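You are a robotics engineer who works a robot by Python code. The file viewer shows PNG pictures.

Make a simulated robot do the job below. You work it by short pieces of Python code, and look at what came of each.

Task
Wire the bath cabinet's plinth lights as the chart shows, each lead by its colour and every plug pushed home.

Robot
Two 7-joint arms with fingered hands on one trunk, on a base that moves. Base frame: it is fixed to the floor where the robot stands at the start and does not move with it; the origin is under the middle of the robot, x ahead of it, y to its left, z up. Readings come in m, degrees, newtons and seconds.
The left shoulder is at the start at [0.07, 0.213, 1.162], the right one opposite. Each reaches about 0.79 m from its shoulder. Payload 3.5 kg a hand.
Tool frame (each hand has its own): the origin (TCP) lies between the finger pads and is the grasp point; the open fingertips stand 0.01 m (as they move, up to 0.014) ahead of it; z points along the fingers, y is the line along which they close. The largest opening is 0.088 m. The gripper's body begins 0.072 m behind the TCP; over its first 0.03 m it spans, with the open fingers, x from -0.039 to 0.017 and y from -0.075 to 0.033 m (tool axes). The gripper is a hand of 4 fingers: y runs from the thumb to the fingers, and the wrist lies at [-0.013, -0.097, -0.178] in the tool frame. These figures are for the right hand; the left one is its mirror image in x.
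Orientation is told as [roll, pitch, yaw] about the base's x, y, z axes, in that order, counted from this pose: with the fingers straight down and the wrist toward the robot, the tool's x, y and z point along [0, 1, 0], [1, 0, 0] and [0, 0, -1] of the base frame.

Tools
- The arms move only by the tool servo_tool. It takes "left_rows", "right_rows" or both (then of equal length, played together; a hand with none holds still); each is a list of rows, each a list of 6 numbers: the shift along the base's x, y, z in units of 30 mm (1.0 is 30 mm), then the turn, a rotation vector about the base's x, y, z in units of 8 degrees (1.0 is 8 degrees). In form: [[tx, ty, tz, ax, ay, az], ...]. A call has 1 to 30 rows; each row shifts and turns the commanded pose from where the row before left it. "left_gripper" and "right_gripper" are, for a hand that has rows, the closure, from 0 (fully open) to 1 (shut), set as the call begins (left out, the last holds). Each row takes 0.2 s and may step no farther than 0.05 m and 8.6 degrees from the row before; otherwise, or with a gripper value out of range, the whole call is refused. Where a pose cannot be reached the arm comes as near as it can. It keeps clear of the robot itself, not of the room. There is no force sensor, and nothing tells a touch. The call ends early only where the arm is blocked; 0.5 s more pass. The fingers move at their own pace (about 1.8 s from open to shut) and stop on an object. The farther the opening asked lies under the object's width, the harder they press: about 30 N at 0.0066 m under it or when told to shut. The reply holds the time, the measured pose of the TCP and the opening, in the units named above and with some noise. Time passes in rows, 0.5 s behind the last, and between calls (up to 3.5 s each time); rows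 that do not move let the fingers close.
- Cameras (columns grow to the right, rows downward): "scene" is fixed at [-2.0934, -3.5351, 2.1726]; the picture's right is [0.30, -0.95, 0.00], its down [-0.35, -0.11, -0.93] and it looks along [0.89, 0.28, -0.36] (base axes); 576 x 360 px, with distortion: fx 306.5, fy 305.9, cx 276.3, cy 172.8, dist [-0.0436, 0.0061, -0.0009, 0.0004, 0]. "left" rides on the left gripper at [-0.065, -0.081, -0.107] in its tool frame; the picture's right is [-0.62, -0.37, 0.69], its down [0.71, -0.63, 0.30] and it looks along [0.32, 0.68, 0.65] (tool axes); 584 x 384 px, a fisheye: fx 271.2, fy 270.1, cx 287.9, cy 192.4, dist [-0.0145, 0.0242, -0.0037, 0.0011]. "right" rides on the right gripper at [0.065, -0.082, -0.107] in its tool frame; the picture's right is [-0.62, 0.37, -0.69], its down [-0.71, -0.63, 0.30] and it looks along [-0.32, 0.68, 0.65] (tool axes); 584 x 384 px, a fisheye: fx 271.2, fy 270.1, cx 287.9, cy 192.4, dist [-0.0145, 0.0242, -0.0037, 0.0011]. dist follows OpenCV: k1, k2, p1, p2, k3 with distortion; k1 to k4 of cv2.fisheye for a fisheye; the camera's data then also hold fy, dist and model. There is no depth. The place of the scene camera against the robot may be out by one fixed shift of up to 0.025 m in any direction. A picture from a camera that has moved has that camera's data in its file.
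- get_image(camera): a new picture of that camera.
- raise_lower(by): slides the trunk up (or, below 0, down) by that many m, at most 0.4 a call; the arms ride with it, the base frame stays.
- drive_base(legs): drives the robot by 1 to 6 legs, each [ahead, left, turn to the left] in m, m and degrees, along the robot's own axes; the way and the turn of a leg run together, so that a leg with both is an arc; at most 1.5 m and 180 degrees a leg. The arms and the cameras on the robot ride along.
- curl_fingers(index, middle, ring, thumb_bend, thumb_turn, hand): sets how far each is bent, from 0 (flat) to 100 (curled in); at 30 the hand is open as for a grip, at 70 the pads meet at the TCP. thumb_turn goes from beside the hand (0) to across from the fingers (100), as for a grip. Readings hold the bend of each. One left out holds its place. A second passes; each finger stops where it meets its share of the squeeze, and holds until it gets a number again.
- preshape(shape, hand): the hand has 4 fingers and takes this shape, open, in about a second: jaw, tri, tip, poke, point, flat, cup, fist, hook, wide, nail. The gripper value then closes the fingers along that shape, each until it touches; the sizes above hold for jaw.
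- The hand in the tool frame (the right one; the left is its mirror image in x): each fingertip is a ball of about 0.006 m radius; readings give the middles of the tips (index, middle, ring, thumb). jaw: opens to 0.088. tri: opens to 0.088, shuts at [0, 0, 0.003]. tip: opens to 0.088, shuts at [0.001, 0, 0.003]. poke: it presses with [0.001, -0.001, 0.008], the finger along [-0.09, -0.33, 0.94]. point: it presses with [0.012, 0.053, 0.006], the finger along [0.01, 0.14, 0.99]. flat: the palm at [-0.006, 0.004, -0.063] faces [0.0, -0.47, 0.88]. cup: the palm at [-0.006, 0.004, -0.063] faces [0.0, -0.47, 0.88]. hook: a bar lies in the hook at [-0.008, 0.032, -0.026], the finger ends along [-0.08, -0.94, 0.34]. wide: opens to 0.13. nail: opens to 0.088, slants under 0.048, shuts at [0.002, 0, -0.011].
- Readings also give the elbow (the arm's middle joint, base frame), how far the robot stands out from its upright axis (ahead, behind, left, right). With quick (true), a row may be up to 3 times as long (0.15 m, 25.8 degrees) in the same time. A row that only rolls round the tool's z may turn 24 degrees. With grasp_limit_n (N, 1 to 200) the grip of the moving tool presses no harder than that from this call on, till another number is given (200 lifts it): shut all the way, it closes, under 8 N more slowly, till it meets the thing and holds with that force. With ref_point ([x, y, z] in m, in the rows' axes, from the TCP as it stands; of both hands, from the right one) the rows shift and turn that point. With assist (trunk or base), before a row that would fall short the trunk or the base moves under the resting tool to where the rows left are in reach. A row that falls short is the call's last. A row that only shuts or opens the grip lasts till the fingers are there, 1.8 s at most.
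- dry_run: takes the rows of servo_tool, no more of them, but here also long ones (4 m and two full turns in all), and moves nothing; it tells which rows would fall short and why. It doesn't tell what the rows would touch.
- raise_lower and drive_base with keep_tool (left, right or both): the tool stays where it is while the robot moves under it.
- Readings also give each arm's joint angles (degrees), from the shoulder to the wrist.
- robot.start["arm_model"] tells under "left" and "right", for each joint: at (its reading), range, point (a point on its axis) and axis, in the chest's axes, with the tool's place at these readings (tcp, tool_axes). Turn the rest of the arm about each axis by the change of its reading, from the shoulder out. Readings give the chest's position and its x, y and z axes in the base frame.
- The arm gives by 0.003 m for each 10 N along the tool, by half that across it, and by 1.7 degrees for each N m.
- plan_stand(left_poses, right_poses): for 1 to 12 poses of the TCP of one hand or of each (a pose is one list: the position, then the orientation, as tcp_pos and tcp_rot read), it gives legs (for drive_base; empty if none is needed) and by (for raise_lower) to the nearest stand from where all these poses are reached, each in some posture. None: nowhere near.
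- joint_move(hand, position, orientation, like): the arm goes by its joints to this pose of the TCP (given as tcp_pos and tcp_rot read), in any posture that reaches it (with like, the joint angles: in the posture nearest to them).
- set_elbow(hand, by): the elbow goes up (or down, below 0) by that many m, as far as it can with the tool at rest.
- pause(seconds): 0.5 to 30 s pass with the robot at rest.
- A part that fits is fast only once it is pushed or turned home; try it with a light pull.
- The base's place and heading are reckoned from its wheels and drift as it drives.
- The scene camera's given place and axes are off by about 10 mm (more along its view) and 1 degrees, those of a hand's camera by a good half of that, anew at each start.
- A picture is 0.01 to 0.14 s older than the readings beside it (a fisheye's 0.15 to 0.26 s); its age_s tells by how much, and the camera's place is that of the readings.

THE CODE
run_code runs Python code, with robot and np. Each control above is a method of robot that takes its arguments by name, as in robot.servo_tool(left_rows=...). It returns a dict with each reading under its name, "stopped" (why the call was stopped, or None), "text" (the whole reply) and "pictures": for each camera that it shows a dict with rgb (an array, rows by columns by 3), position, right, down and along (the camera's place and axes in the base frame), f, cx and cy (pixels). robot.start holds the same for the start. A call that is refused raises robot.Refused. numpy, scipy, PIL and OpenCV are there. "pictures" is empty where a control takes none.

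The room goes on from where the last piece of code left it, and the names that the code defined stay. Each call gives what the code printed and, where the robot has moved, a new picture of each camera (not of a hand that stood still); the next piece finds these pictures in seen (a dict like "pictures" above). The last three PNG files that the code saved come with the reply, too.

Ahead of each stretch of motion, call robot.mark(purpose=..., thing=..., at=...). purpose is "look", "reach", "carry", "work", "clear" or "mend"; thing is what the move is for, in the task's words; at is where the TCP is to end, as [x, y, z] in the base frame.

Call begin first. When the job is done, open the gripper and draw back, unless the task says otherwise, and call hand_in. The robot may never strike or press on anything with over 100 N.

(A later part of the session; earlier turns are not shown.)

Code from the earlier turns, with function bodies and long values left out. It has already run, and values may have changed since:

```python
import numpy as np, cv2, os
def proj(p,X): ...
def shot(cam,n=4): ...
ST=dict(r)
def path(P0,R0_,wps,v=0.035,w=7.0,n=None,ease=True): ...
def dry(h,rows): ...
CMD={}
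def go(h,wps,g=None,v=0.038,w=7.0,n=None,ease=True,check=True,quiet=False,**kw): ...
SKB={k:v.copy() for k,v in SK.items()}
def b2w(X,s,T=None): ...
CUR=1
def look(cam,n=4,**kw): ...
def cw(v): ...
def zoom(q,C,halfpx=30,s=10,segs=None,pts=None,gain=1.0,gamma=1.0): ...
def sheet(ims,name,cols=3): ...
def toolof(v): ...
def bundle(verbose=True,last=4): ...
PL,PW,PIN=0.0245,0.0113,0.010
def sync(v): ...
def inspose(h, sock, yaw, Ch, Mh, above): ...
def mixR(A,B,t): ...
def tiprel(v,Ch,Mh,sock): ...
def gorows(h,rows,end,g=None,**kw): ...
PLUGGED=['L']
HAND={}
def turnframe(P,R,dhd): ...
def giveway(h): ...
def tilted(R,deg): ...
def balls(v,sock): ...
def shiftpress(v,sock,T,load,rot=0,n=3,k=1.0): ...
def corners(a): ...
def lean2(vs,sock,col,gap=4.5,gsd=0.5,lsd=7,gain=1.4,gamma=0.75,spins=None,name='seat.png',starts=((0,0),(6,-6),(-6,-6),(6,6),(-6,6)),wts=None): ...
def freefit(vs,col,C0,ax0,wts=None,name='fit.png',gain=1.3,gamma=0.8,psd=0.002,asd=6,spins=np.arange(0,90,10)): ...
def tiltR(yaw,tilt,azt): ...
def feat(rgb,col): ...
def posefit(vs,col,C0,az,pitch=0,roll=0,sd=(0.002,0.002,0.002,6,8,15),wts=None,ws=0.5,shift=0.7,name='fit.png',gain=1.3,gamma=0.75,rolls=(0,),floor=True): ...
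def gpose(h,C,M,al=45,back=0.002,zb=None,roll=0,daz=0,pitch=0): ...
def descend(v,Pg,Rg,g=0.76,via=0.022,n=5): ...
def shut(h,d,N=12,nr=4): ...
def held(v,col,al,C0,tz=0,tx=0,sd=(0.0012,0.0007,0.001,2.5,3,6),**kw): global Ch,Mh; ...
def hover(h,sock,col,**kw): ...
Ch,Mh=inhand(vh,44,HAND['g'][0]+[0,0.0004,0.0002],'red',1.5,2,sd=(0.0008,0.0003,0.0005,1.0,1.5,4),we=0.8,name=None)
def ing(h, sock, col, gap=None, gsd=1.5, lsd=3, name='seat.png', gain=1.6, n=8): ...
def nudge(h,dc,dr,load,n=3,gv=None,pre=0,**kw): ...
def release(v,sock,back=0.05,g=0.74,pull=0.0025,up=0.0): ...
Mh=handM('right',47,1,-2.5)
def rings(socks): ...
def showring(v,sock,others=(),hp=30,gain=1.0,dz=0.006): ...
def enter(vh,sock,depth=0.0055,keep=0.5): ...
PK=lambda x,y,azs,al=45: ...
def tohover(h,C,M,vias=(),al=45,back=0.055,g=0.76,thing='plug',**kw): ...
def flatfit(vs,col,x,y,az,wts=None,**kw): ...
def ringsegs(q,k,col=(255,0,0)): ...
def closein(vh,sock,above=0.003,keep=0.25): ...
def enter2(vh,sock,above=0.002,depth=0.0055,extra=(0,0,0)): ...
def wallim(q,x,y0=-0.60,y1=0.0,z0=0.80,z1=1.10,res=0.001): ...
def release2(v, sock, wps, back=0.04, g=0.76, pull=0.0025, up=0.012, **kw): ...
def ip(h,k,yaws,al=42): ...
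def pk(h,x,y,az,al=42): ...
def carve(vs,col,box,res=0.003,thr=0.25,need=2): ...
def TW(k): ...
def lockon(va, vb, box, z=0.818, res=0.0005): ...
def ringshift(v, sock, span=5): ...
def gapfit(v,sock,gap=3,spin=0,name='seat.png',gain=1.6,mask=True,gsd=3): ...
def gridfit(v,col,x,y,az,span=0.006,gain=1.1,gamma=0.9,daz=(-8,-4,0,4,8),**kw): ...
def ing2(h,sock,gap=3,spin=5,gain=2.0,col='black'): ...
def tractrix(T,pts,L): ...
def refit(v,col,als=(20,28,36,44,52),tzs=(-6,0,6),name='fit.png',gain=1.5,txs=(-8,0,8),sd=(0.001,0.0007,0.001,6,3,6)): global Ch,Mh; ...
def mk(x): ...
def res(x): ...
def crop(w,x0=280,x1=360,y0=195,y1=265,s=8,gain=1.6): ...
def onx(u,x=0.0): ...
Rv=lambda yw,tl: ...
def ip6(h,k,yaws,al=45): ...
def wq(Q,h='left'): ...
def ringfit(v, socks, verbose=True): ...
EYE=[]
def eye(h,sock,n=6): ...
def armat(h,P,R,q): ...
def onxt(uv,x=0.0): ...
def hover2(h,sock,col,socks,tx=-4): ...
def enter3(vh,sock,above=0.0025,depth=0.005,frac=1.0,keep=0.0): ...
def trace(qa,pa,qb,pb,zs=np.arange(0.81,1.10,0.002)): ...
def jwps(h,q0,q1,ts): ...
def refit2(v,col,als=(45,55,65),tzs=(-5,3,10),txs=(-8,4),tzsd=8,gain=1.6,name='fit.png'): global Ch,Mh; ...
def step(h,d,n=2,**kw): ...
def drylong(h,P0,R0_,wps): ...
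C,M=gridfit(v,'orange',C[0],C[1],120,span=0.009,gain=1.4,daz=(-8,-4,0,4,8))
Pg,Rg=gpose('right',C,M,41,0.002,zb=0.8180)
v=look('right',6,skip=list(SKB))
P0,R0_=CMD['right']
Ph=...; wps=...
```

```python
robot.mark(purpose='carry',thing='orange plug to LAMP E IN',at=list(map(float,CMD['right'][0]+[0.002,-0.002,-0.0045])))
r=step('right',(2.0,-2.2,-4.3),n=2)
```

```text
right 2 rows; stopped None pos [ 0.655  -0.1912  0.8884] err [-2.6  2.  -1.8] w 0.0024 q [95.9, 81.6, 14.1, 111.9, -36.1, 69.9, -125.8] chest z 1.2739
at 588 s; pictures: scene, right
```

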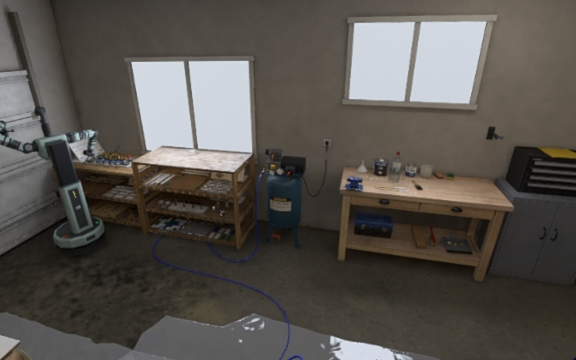

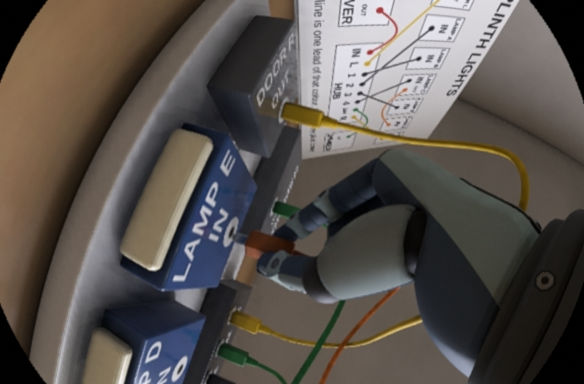

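```python
vh=hover2('right','E','orange',['E','D'],tx=-2)
```

```text
right 2 ['E', 'D']
('left', [-4.1, 3.8, 0.7], [-0.21, -0.25, 0.22]) ('right', [1.2, -0.2, 3.5], [0.63, -0.56, -0.21]) sd [[0.2, 0.2, 0.3], [0.2, 0.2, 0.2]]
stand 13 [ -2.97 -23.31  -3.11] z 0.8581
  right 13 2 rms 0.05 max 0.07 [-0.6  0.9  0.7] [ 0.09 -0.01 -0.01]
ringfit [-2.   0.7  1.3] [ 0.17  0.02 -0.02] camera at [ 0.5097 -0.2058  0.9059]
in hand: d(mm) [0.3 0.3 0.6] alpha,tz,tx [39.9 -6.5 -3.4] tip [ 0.0191 -0.0046  0.0218]
pinch on the plug: along -4.2, side 1.7, up 2.4 mm
tip - socket (mm) [-1.2 -2.1  2.1] axis [-0.042 -0.05  -0.998]
uhz: index [10.4  2.  27.9] thumb [-10.    1.9  28.8] mid [ 0.2  1.9 28.4] | tool [1.3 9.5 4. ] [ -0.2 -10.9   2.8] | hand-cmd xyz [-3.3  1.6 -1.2]
at 588 s; pictures: fit.png, t.png
```

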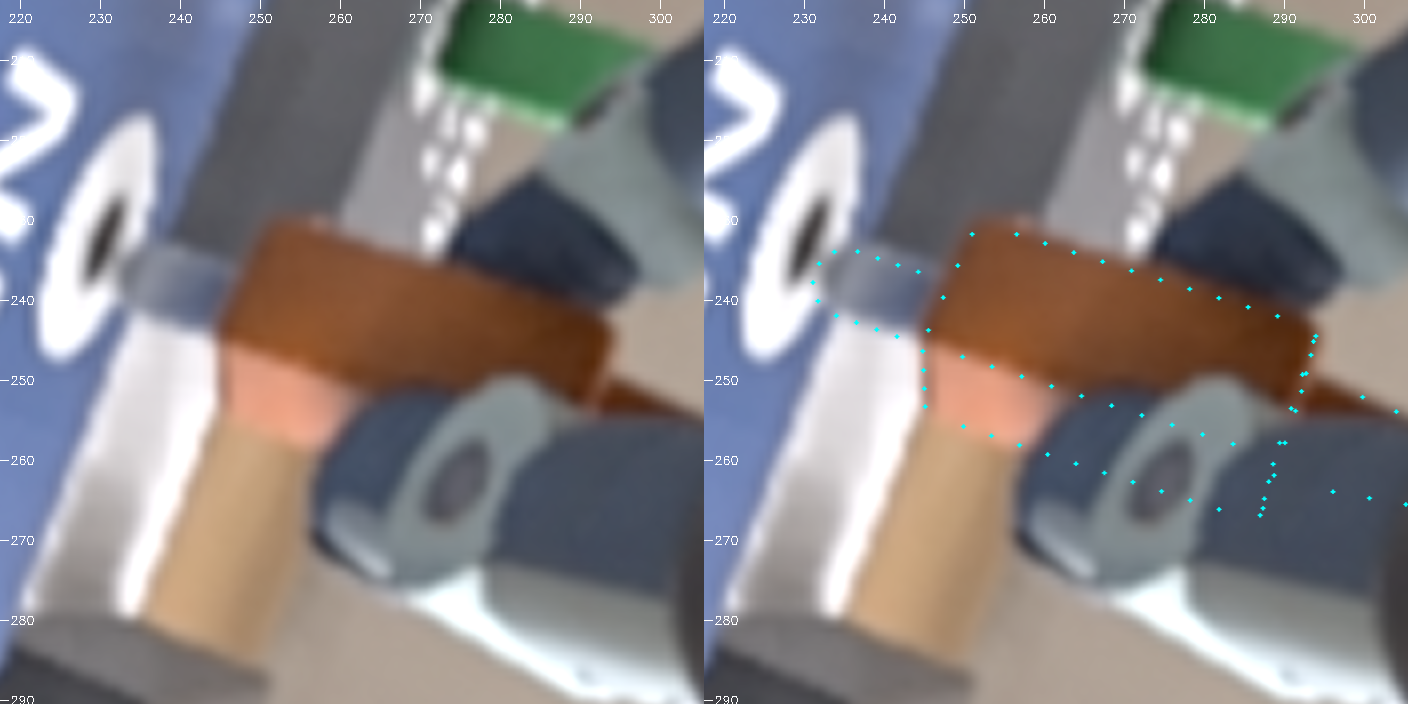

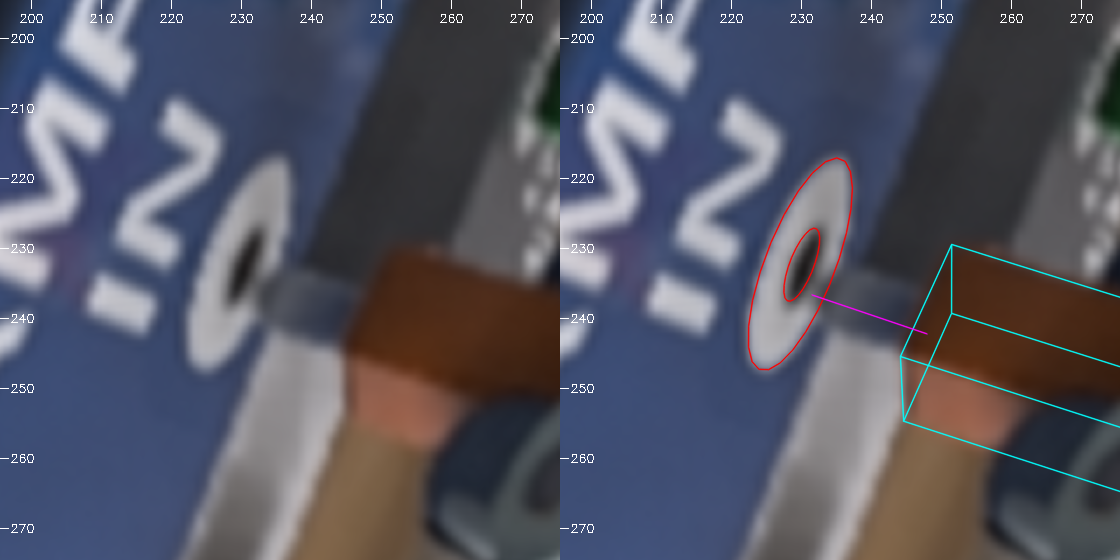

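```python
r=step('right',(0.7,2.3,-0.6),n=2)
```

```text
right 2 rows; stopped None pos [ 0.6556 -0.1923  0.8884] err [-2.7 -1.4 -1.2] w 0.0024 q [95.7, 81.4, 14.7, 111.5, -34.7, 70.0, -124.7] chest z 1.2739
at 588 s; pictures: scene
```

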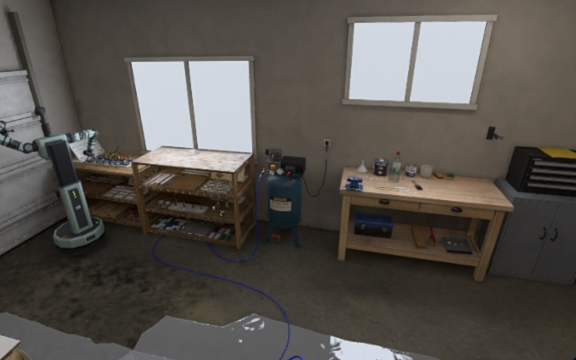

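```python
vh=hover2('right','E','orange',['E','D'],tx=-2)
```

```text
right 2 ['E', 'D']
('left', [-4.1, 3.7, 0.6], [-0.21, -0.25, 0.22]) ('right', [1.1, -0.2, 3.4], [0.64, -0.56, -0.21]) sd [[0.2, 0.2, 0.3], [0.2, 0.2, 0.2]]
stand 13 [ -3.06 -23.2   -3.12] z 0.8581
  right 13 2 rms 0.02 max 0.03 [-0.2  0.1  0.1] [ 0.03  0.   -0.01]
ringfit [-0.2 -0.2  0.3] [ 0.07  0.03 -0.  ] camera at [ 0.5113 -0.206   0.9051]
in hand: d(mm) [0.1 0.2 0.4] alpha,tz,tx [38.9 -7.8 -3.3] tip [ 0.0191 -0.0049  0.0219]
pinch on the plug: along -4.3, side 1.5, up 2.9 mm
tip - socket (mm) [ 0.7 -3.1  1.3] axis [-0.067 -0.061 -0.996]
uhz: index [10.7 -0.1 27.2] thumb [-9.7 -0.2 28.1] mid [ 0.5 -0.2 27.6] | tool [1.3 9.5 4. ] [ -0.2 -10.9   2.8] | hand-cmd xyz [-2.3 -1.  -1.3]
at 588 s; pictures: fit.png, t.png
```

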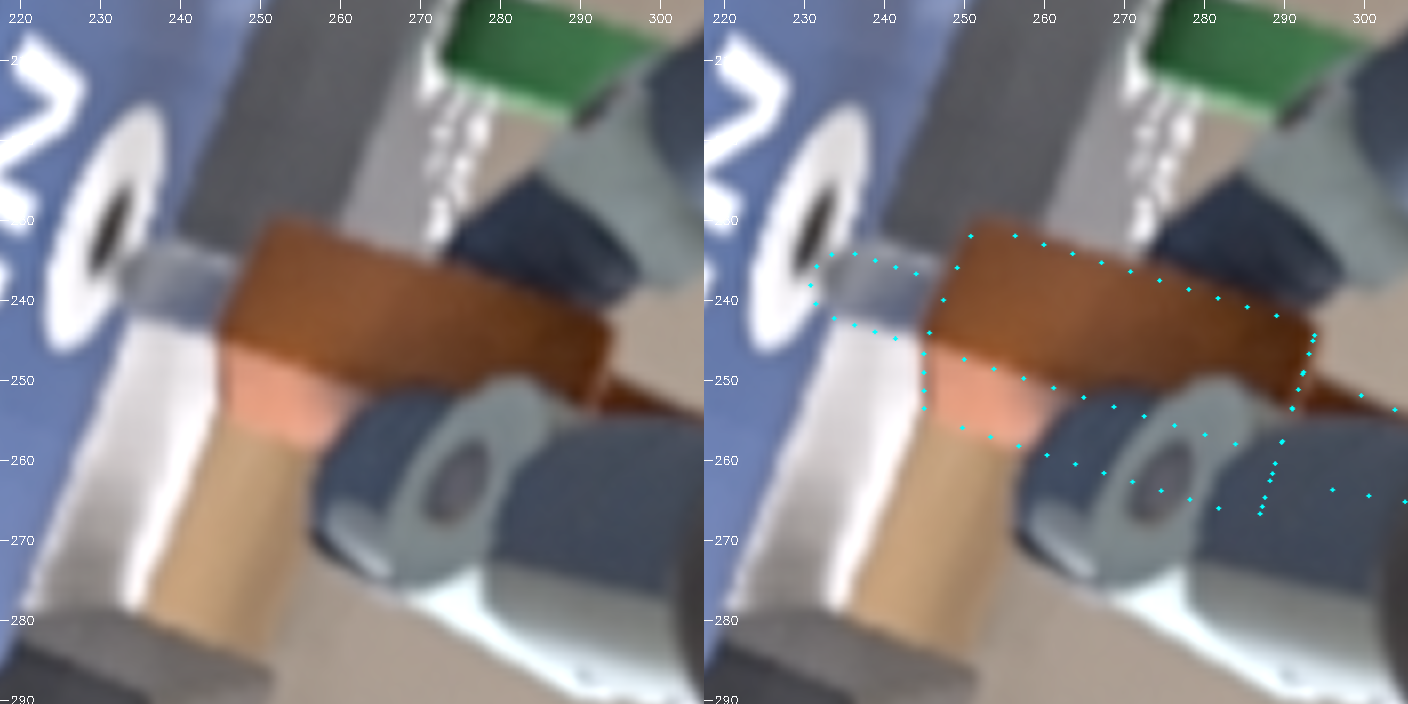

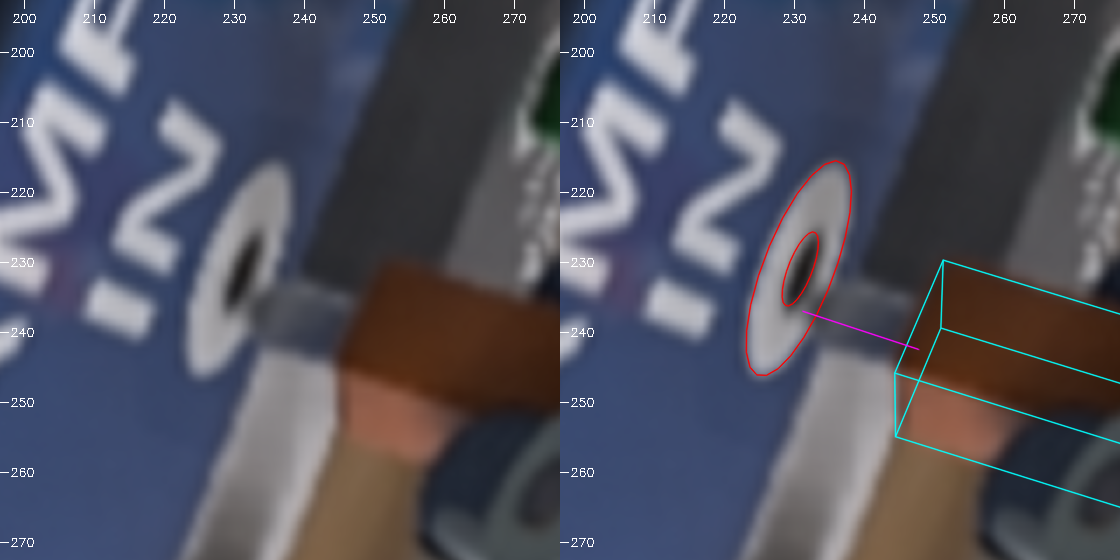

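```python
r=step('right',(0.0,2.7,0.3),n=2)
```

```text
right 2 rows; stopped None pos [ 0.6559 -0.1869  0.8878] err [-2.4  1.3 -2.1] w 0.0024 q [95.6, 81.4, 15.5, 111.4, -33.3, 70.0, -123.7] chest z 1.2739
at 589 s; pictures: scene
```

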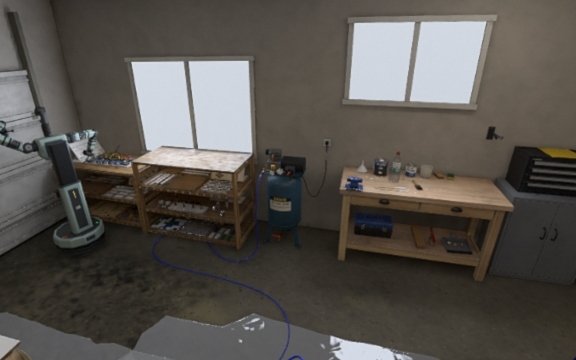

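```python
print(HAND['g'])
Cg,ag=HAND['g']
HAND['g']=(Cg+np.array([-0.0002,-0.0003,-0.0006]),np.array([41.0,-4.5,-2.5]) if len(ag)==3 else ag)
vh=hover2('right','E','orange',['E','D'],tx=-2)
```

```text
(array([ 0.0018, -0.0019,  0.0079]), array([38.8846, -7.7924, -3.287 ]))
right 1 ['E']
('left', [-4.1, 3.7, 0.6], [-0.22, -0.25, 0.22]) ('right', [1.1, -0.2, 3.4], [0.64, -0.56, -0.21]) sd [[0.2, 0.2, 0.3], [0.2, 0.2, 0.2]]
stand 13 [ -3.06 -23.2   -3.13] z 0.8581
  right 13 1 rms 0.01 max 0.01 [-0.2  0.1 -1. ] [-0.    0.03  0.  ]
ringfit [ 0.4 -0.  -1.1] [ 0.11  0.04 -0.01] camera at [ 0.5123 -0.2021  0.9043]
in hand: d(mm) [0.5 0.3 0.3] alpha,tz,tx [40.  -6.7 -3.5] tip [ 0.0189 -0.0044  0.0222]
pinch on the plug: along -4.3, side 1.5, up 2.8 mm
tip - socket (mm) [2.3 0.7 0.6] axis [-0.039 -0.054 -0.998]
uhz: index [14.4  0.7 26.5] thumb [-6.1  0.6 27.4] mid [ 4.1  0.7 26.9] | tool [1.3 9.5 4. ] [ -0.2 -10.9   2.8] | hand-cmd xyz [-1.3 -0.1 -2.3]
at 589 s; pictures: fit.png, t.png
```

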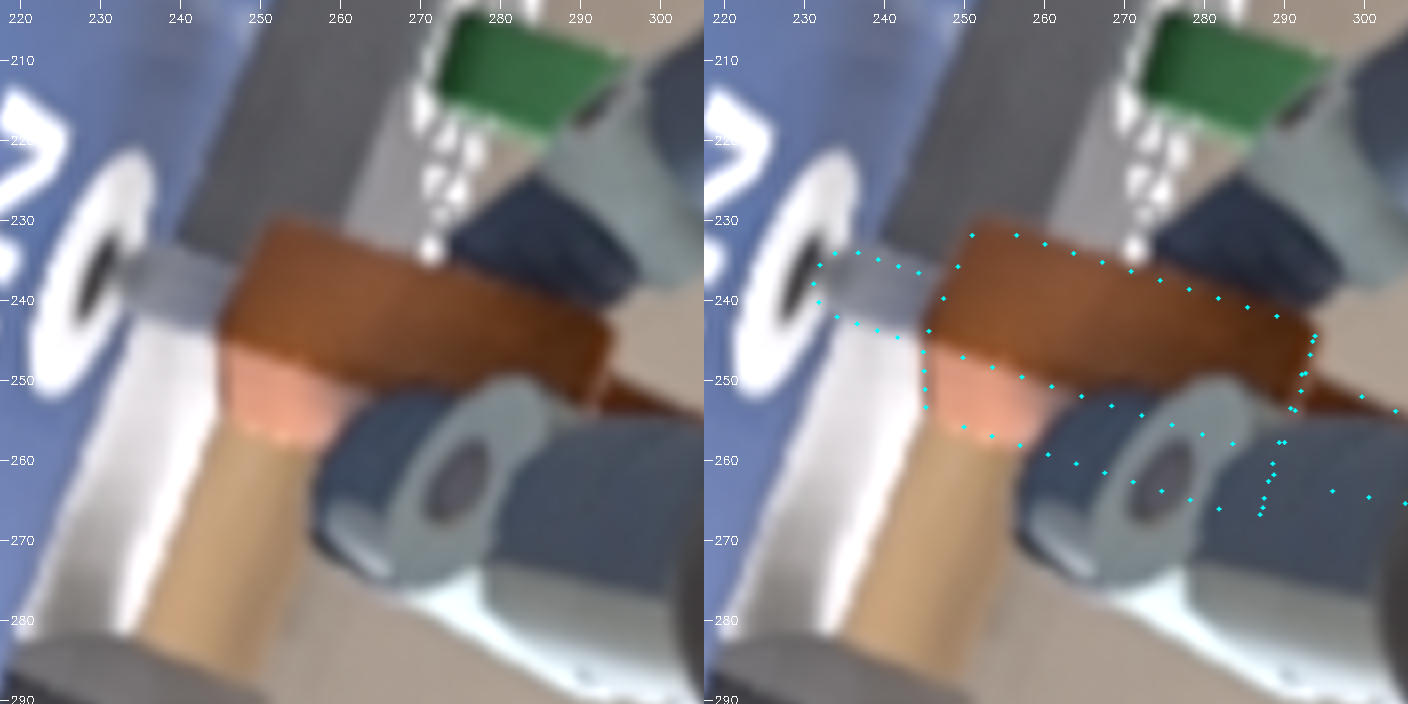

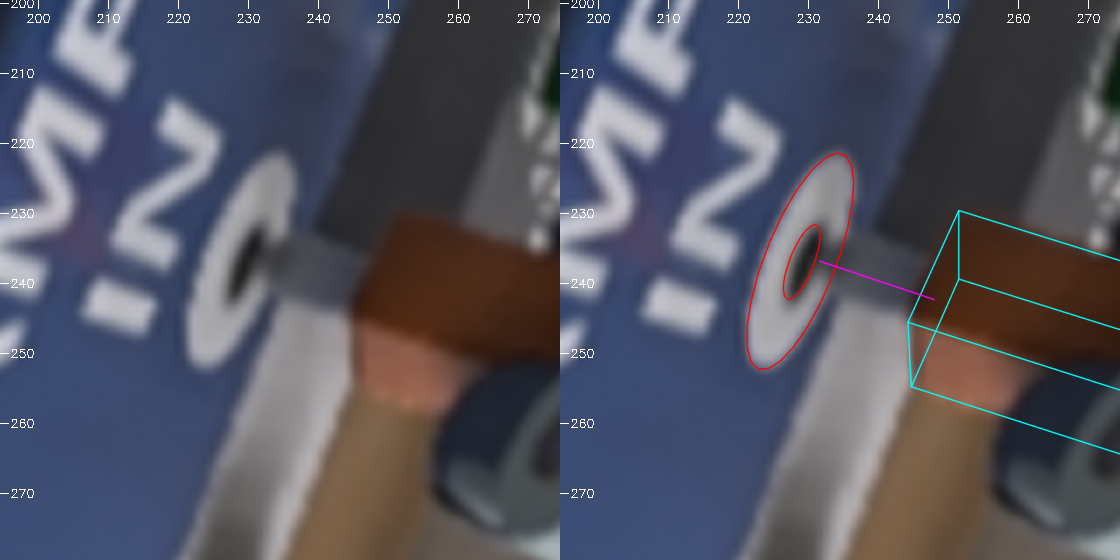

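```python
r=step('right',(-2.0,-0.5,0.4),n=2)
```

```text
right 2 rows; stopped None pos [ 0.6542 -0.1879  0.8891] err [-2.1  0.8 -1.2] w 0.0024 q [95.8, 81.2, 15.2, 111.9, -33.8, 70.5, -124.2] chest z 1.2739
at 590 s; pictures: scene
```

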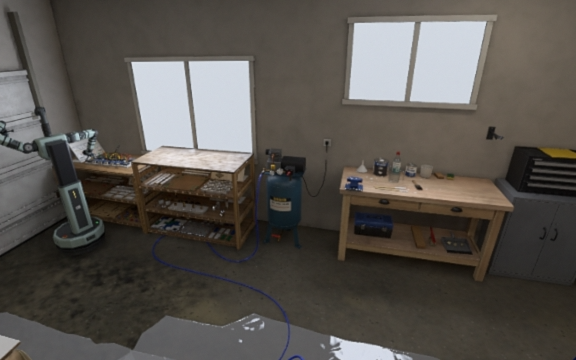

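```python
v=look('right',8,skip=PLUGGED); bundle(last=1); ringfit(v,['E','D']); tiprel(v,Ch,Mh,'E'); balls(v,'E'); showring(v,'E',hp=30,dz=0.004); vh=v
```

```text
right 1 ['E']
('left', [-4.1, 3.7, 0.6], [-0.22, -0.25, 0.22]) ('right', [1.1, -0.2, 3.4], [0.64, -0.56, -0.21]) sd [[0.2, 0.2, 0.3], [0.2, 0.2, 0.2]]
stand 13 [ -3.06 -23.22  -3.13] z 0.8581
  right 13 1 rms 0.01 max 0.01 [-0.2  0.2 -0.9] [0.   0.03 0.01]
ringfit [-0.3  0.1 -0.8] [ 0.07  0.1  -0.06] camera at [ 0.5104 -0.2015  0.9051]
tip - socket (mm) [0.3 1.7 0.9] axis [-0.043 -0.055 -0.998]
uhz: index [14.4  2.9 26.7] thumb [-6.1  2.8 27.7] mid [ 4.1  2.9 27.2] | tool [1.3 9.5 4. ] [ -0.2 -10.9   2.8] | hand-cmd xyz [-1.3  1.4 -2.4]
at 590 s; pictures: t.png
```

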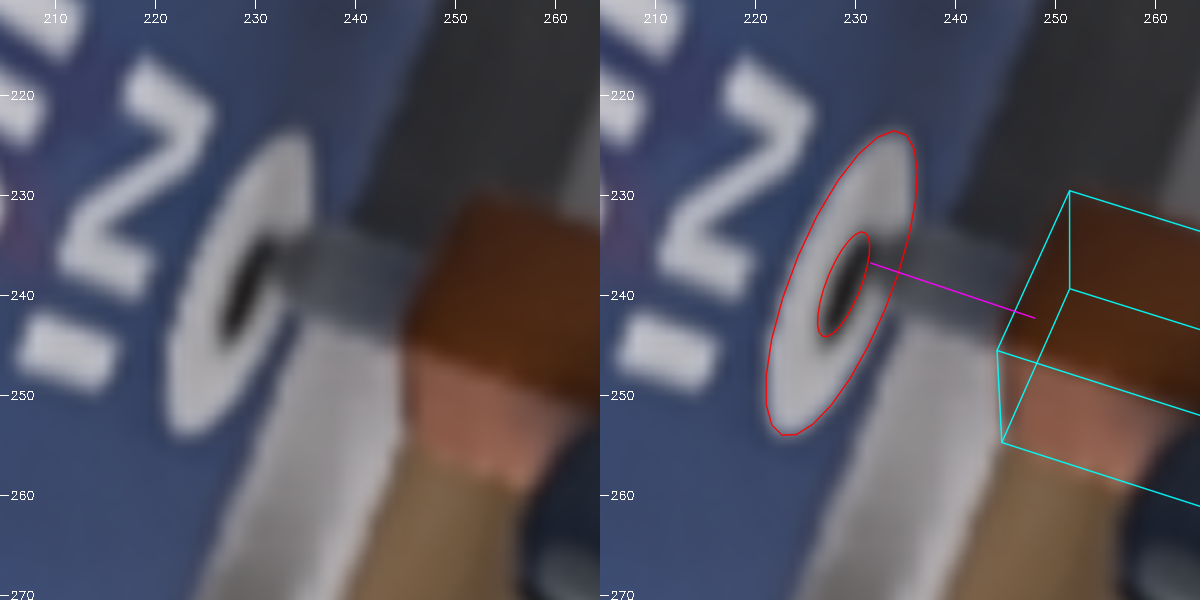

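```python
robot.mark(purpose='work',thing='orange plug into LAMP E IN',at=list(map(float,CMD['right'][0]+[0,-0.0015,-0.006])))
P0,R0_=CMD['right']
ds=np.array([(0,-1.0,-0.3),(0,-0.4,-1.5),(0,0,-2),(0,0,-2)])/1000
r=gorows('right',[list(map(float,d/0.03))+[0,0,0] for d in ds],(P0+ds.sum(0),R0_))
```

```text
right 4 rows; stopped None pos [ 0.6536 -0.1893  0.8835] err [-2.7  0.8 -1. ] w 0.0032 q [94.3, 79.7, 15.0, 111.1, -34.1, 70.8, -122.2] chest z 1.2744
at 591 s; pictures: scene, right
```

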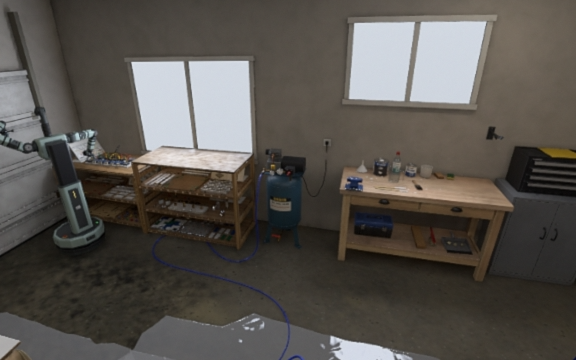

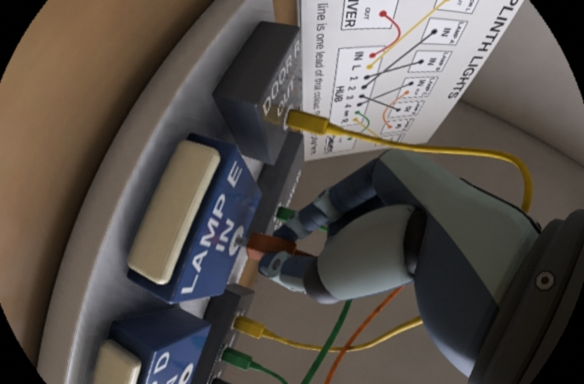

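```python
EYE[:]=['E']
v=ing('right','E','orange')
```

```text
right 0 []
ringfit [-0.   0.4 -0.3] [0.   0.   0.01] camera at [ 0.5097 -0.2022  0.9006]
uhz: index [11.2  2.9 22.8] thumb [-6.4  1.9 24.2] mid [ 2.4  2.4 23.5] | tool [1.2 7.4 3.9] [ -1.2 -10.1   3.2] | hand-cmd xyz [-2.   2.  -0.6]
tip - socket (mm) [-0.2  0.9 -3.1] axis [-0.04  -0.053 -0.998]
GAP 8.6 lean across (toward index) 5.8 along ray -1.5 spin -11 | hand offset across/along mm 0.9 -0.1
at 591 s; pictures: seat.png
```

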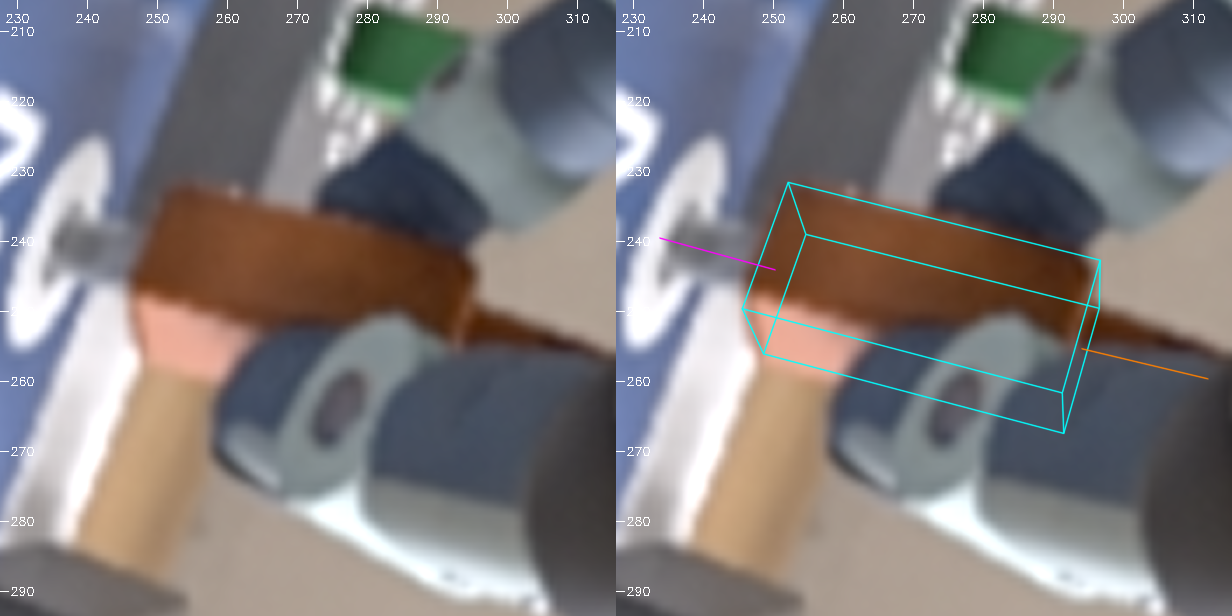

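```python
v2=shot('right',16) if False else v
q=cw(v); S=b2w(SKB['E'],CUR)
print(PIN, proj(q,S), proj(q,S+[0.002,0,0]), proj(q,S+[0,0,0.002]))
th=np.linspace(0,2*np.pi,25)
def circ(r): 
    p=[S+r*np.array([np.cos(t),np.sin(t),0]) for t in th]; return p
import inspect
sheet([zoom(q,S,18,18,gain=1.1,gamma=1.0),zoom(cw(vh),S,18,18,gain=1.1,gamma=1.0)],'t.png')
```

```text
0.01 [235.9776 240.2251] [236.8081 240.7682] [239.1638 241.4885]
at 591 s; pictures: t.png
```

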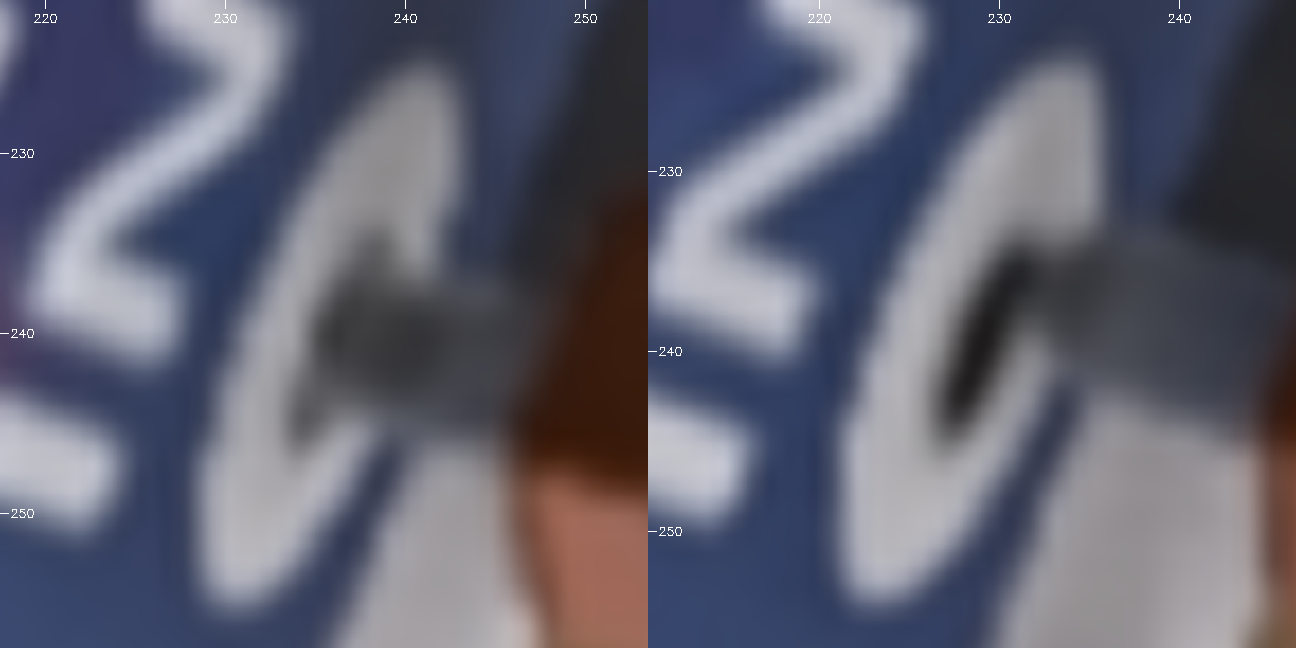

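```python
r=nudge('right',-1.8,0.3,5,n=3,pre=2,g=1.0,grasp_limit_n=22)
```

```text
right 5 rows; stopped None pos [ 0.6525 -0.1918  0.8819] err [-2.6  2.8  2.4] w 0.0011 q [93.5, 78.4, 13.6, 110.7, -36.6, 70.9, -122.1] chest z 1.2739
at 592 s; pictures: scene
```

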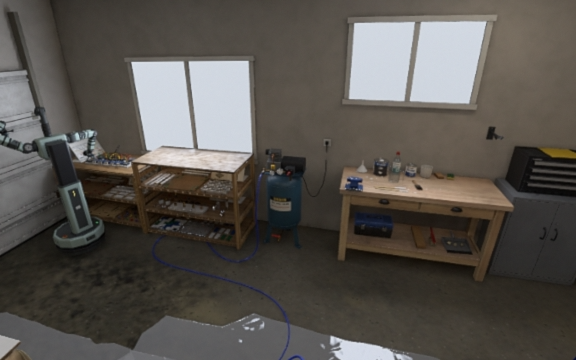

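```python
v=ing('right','E','orange',gsd=2.5)
```

```text
right 0 []
ringfit [ 0.   0.6 -0.8] [0.01 0.02 0.02] camera at [ 0.508  -0.205   0.8974]
uhz: index [10.2  2.8 20.3] thumb [-8.3  3.8 21.9] mid [ 0.9  3.3 21.1] | tool [1.  9.5 4.1] [-0.3 -8.9  1.7] | hand-cmd xyz [-2.4  3.7  1.7]
tip - socket (mm) [-1.7 -1.8 -5.8] axis [-0.036 -0.051 -0.998]
GAP 5.7 lean across (toward index) 2.3 along ray 3.3 spin -7 | hand offset across/along mm -1.6 -1.8
at 592 s; pictures: seat.png
```

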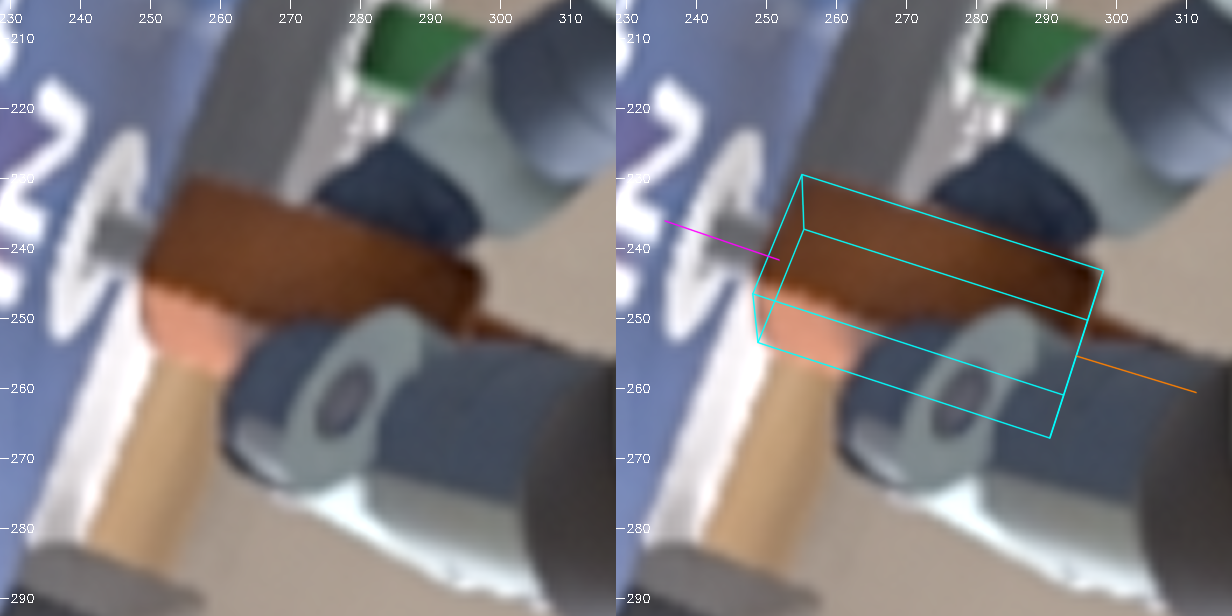

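```python
r=nudge('right',-0.3,0.3,6.5,n=3,pre=1,g=1.0,grasp_limit_n=25)
```

```text
right 4 rows; stopped None pos [ 0.6515 -0.1934  0.8753] err [-1.7  4.9  2.3] w 0.001 q [91.8, 76.3, 12.4, 109.8, -39.0, 71.4, -120.6] chest z 1.2738
at 594 s; pictures: scene, right
```

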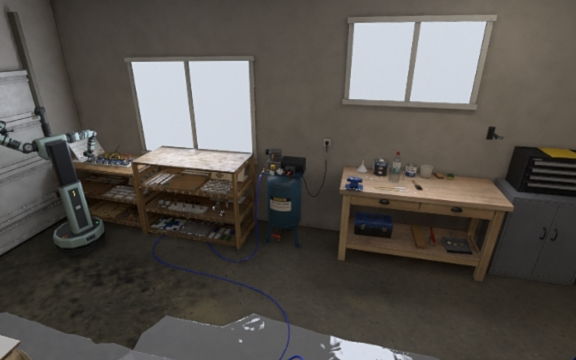

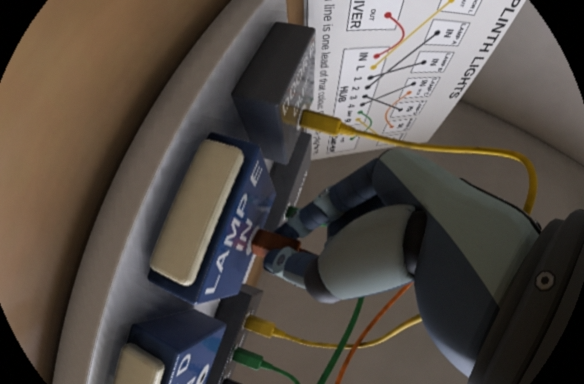

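```python
v=ing('right','E','orange',gsd=2.5)
```

```text
right 0 []
ringfit [1.5 0.3 3.4] [ 0.01 -0.11  0.  ] camera at [ 0.5089 -0.2075  0.8963]
uhz: index [ 9.5 -0.6 20.2] thumb [-8.4  0.8 23. ] mid [ 0.6  0.1 21.6] | tool [-0.1 10.3  5.2] [-2.1 -7.4  1.6] | hand-cmd xyz [0.5 5.2 7.9]
tip - socket (mm) [-0.6 -3.8 -6.2] axis [-0.031 -0.043 -0.999]
GAP 7.3 lean across (toward index) 1.1 along ray -0.3 spin -17 | hand offset across/along mm -3.7 -0.9
at 594 s; pictures: seat.png
```

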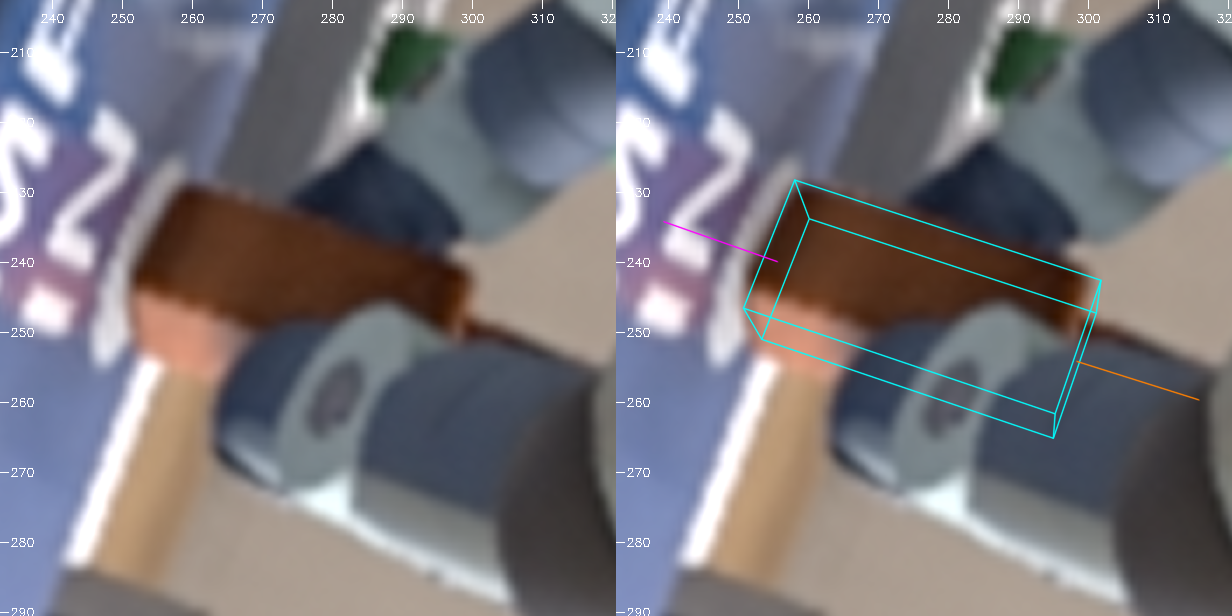

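```python
EYE[:]=[]
v=ing('right','E','orange',gap=1,gsd=2.5)
print(CMD['right'][0], toolof(v)[0])
```

```text
right 0 []
uhz: index [ 8.5  0.6 16.5] thumb [-9.4  2.1 19.3] mid [-0.4  1.4 17.9] | tool [-0.1 10.3  5.2] [-2.1 -7.4  1.6] | hand-cmd xyz [-1.1  4.9  4.2]
tip - socket (mm) [-2.2 -4.1 -9.9] axis [-0.033 -0.044 -0.998]
GAP 3.3 lean across (toward index) 1.3 along ray -0.9 spin -17 | hand offset across/along mm -3.8 -2.5
[ 0.6532 -0.1983  0.873 ] [ 0.6521 -0.1933  0.8772]
at 594 s; pictures: seat.png
```

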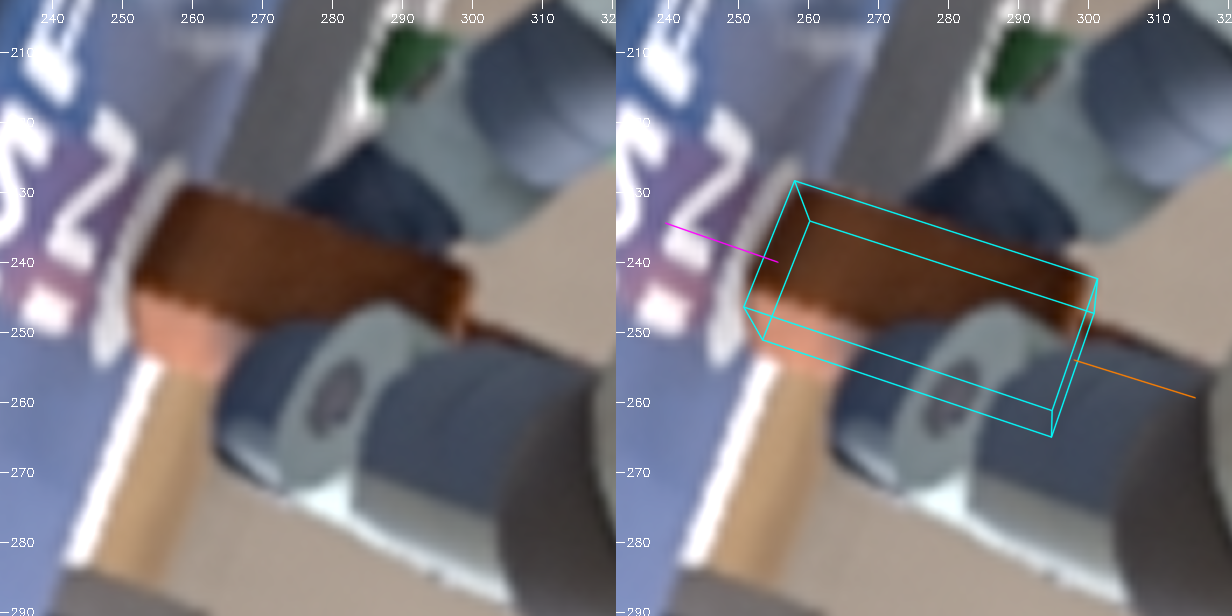

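```python
vprev=v
r=nudge('right',0.8,0.5,3.0,n=2,pre=0,g=1.0,grasp_limit_n=25)
```

```text
right 2 rows; stopped None pos [ 0.6502 -0.1938  0.8731] err [-2.4  5.2  3.1] w 0.0009 q [90.8, 75.6, 12.7, 109.3, -38.7, 71.7, -119.4] chest z 1.2728
at 594 s; pictures: scene
```

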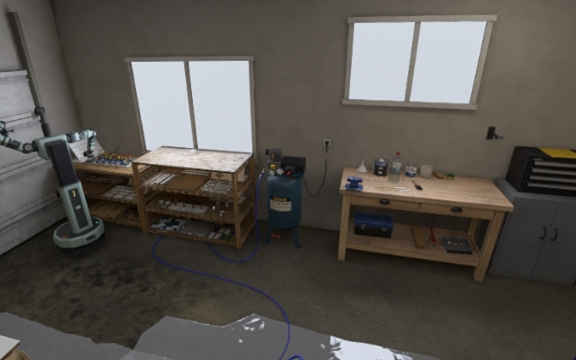

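```python
v=ing('right','E','orange',gap=1,gsd=2.5,name='fit.png')
S=b2w(SKB['E'],CUR)
sheet([zoom(cw(x),S+[0,0,0.003],22,14,gain=1.3,gamma=0.9,segs=sg) for x in (vprev,v) for sg in (None,)],'t.png')
```

```text
right 0 []
uhz: index [ 9.5  2.  13.1] thumb [-8.5  2.8 17.6] mid [ 0.5  2.4 15.3] | tool [ 0.6 11.4  5.2] [-3.1 -6.3  0.9] | hand-cmd xyz [-1.3  6.   4.2]
tip - socket (mm) [ -2.9  -3.8 -12.8] axis [-0.03  -0.044 -0.999]
GAP 0.7 lean across (toward index) 1.6 along ray 2.1 spin -19 | hand offset across/along mm -3.5 -3.2
at 594 s; pictures: fit.png, t.png
```

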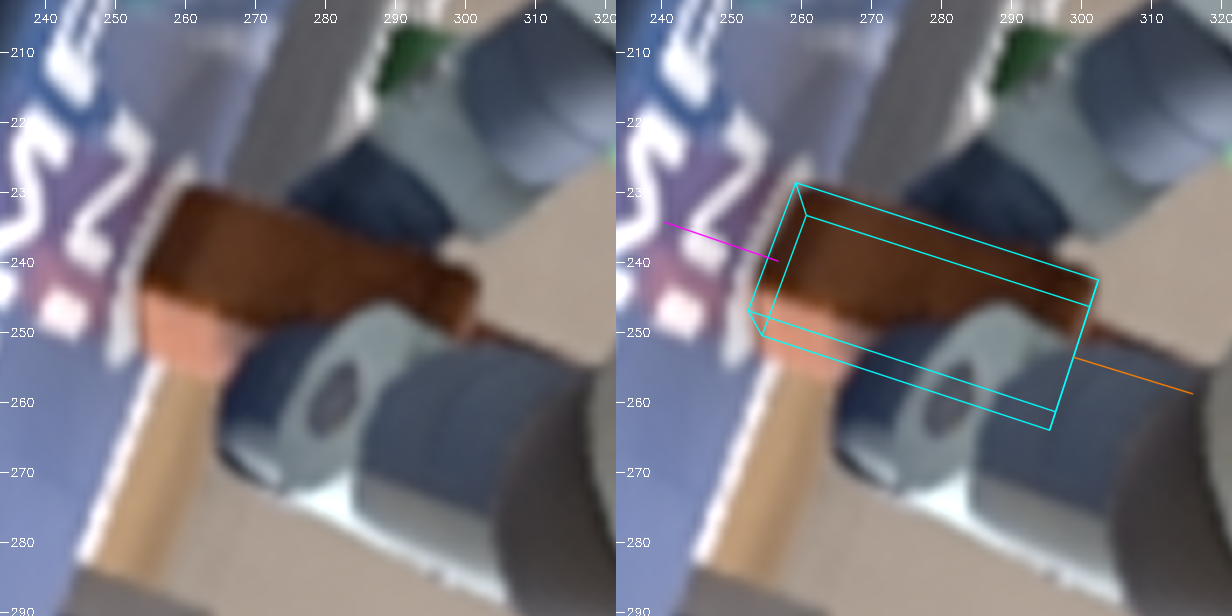

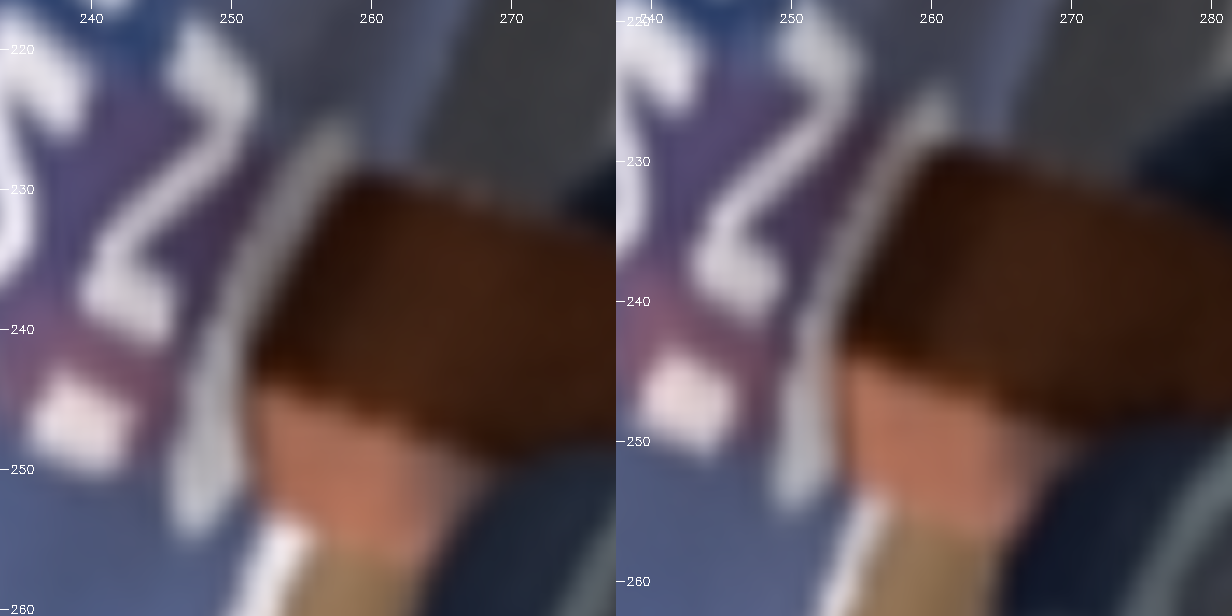

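```python
vprev=v
r=nudge('right',0.0,0.5,2.5,n=2,pre=0,g=1.0,grasp_limit_n=26)
```

```text
right 2 rows; stopped None pos [ 0.6506 -0.1961  0.8724] err [-1.6  4.1  4.9] w 0.0006 q [90.1, 74.9, 12.7, 108.9, -38.9, 71.9, -118.6] chest z 1.2728
at 595 s; pictures: scene
```

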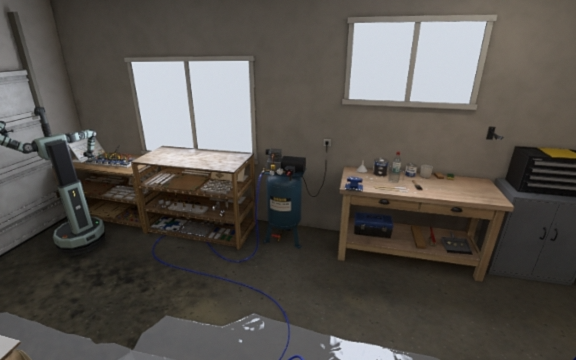

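```python
v=ing('right','E','orange',gap=0.5,gsd=2.5,name='fit.png')
S=b2w(SKB['E'],CUR)
sheet([zoom(cw(x),S+[0,0,0.003],22,14,gain=1.3,gamma=0.9,segs=sg) for x in (vprev,v) for sg in (None,)],'t.png')
```

```text
right 0 []
uhz: index [ 9.3  2.2 10.7] thumb [-8.9  2.2 14.9] mid [ 0.2  2.2 12.8] | tool [ 0.3 12.5  4.6] [-3.8 -5.4  1.1] | hand-cmd xyz [-1.4  6.1  3.6]
tip - socket (mm) [ -3.5  -4.8 -15.9] axis [-0.03  -0.042 -0.999]
GAP -0.9 lean across (toward index) 1.0 along ray 1.5 spin -20 | hand offset across/along mm -4.5 -3.9
at 595 s; pictures: fit.png, t.png
```

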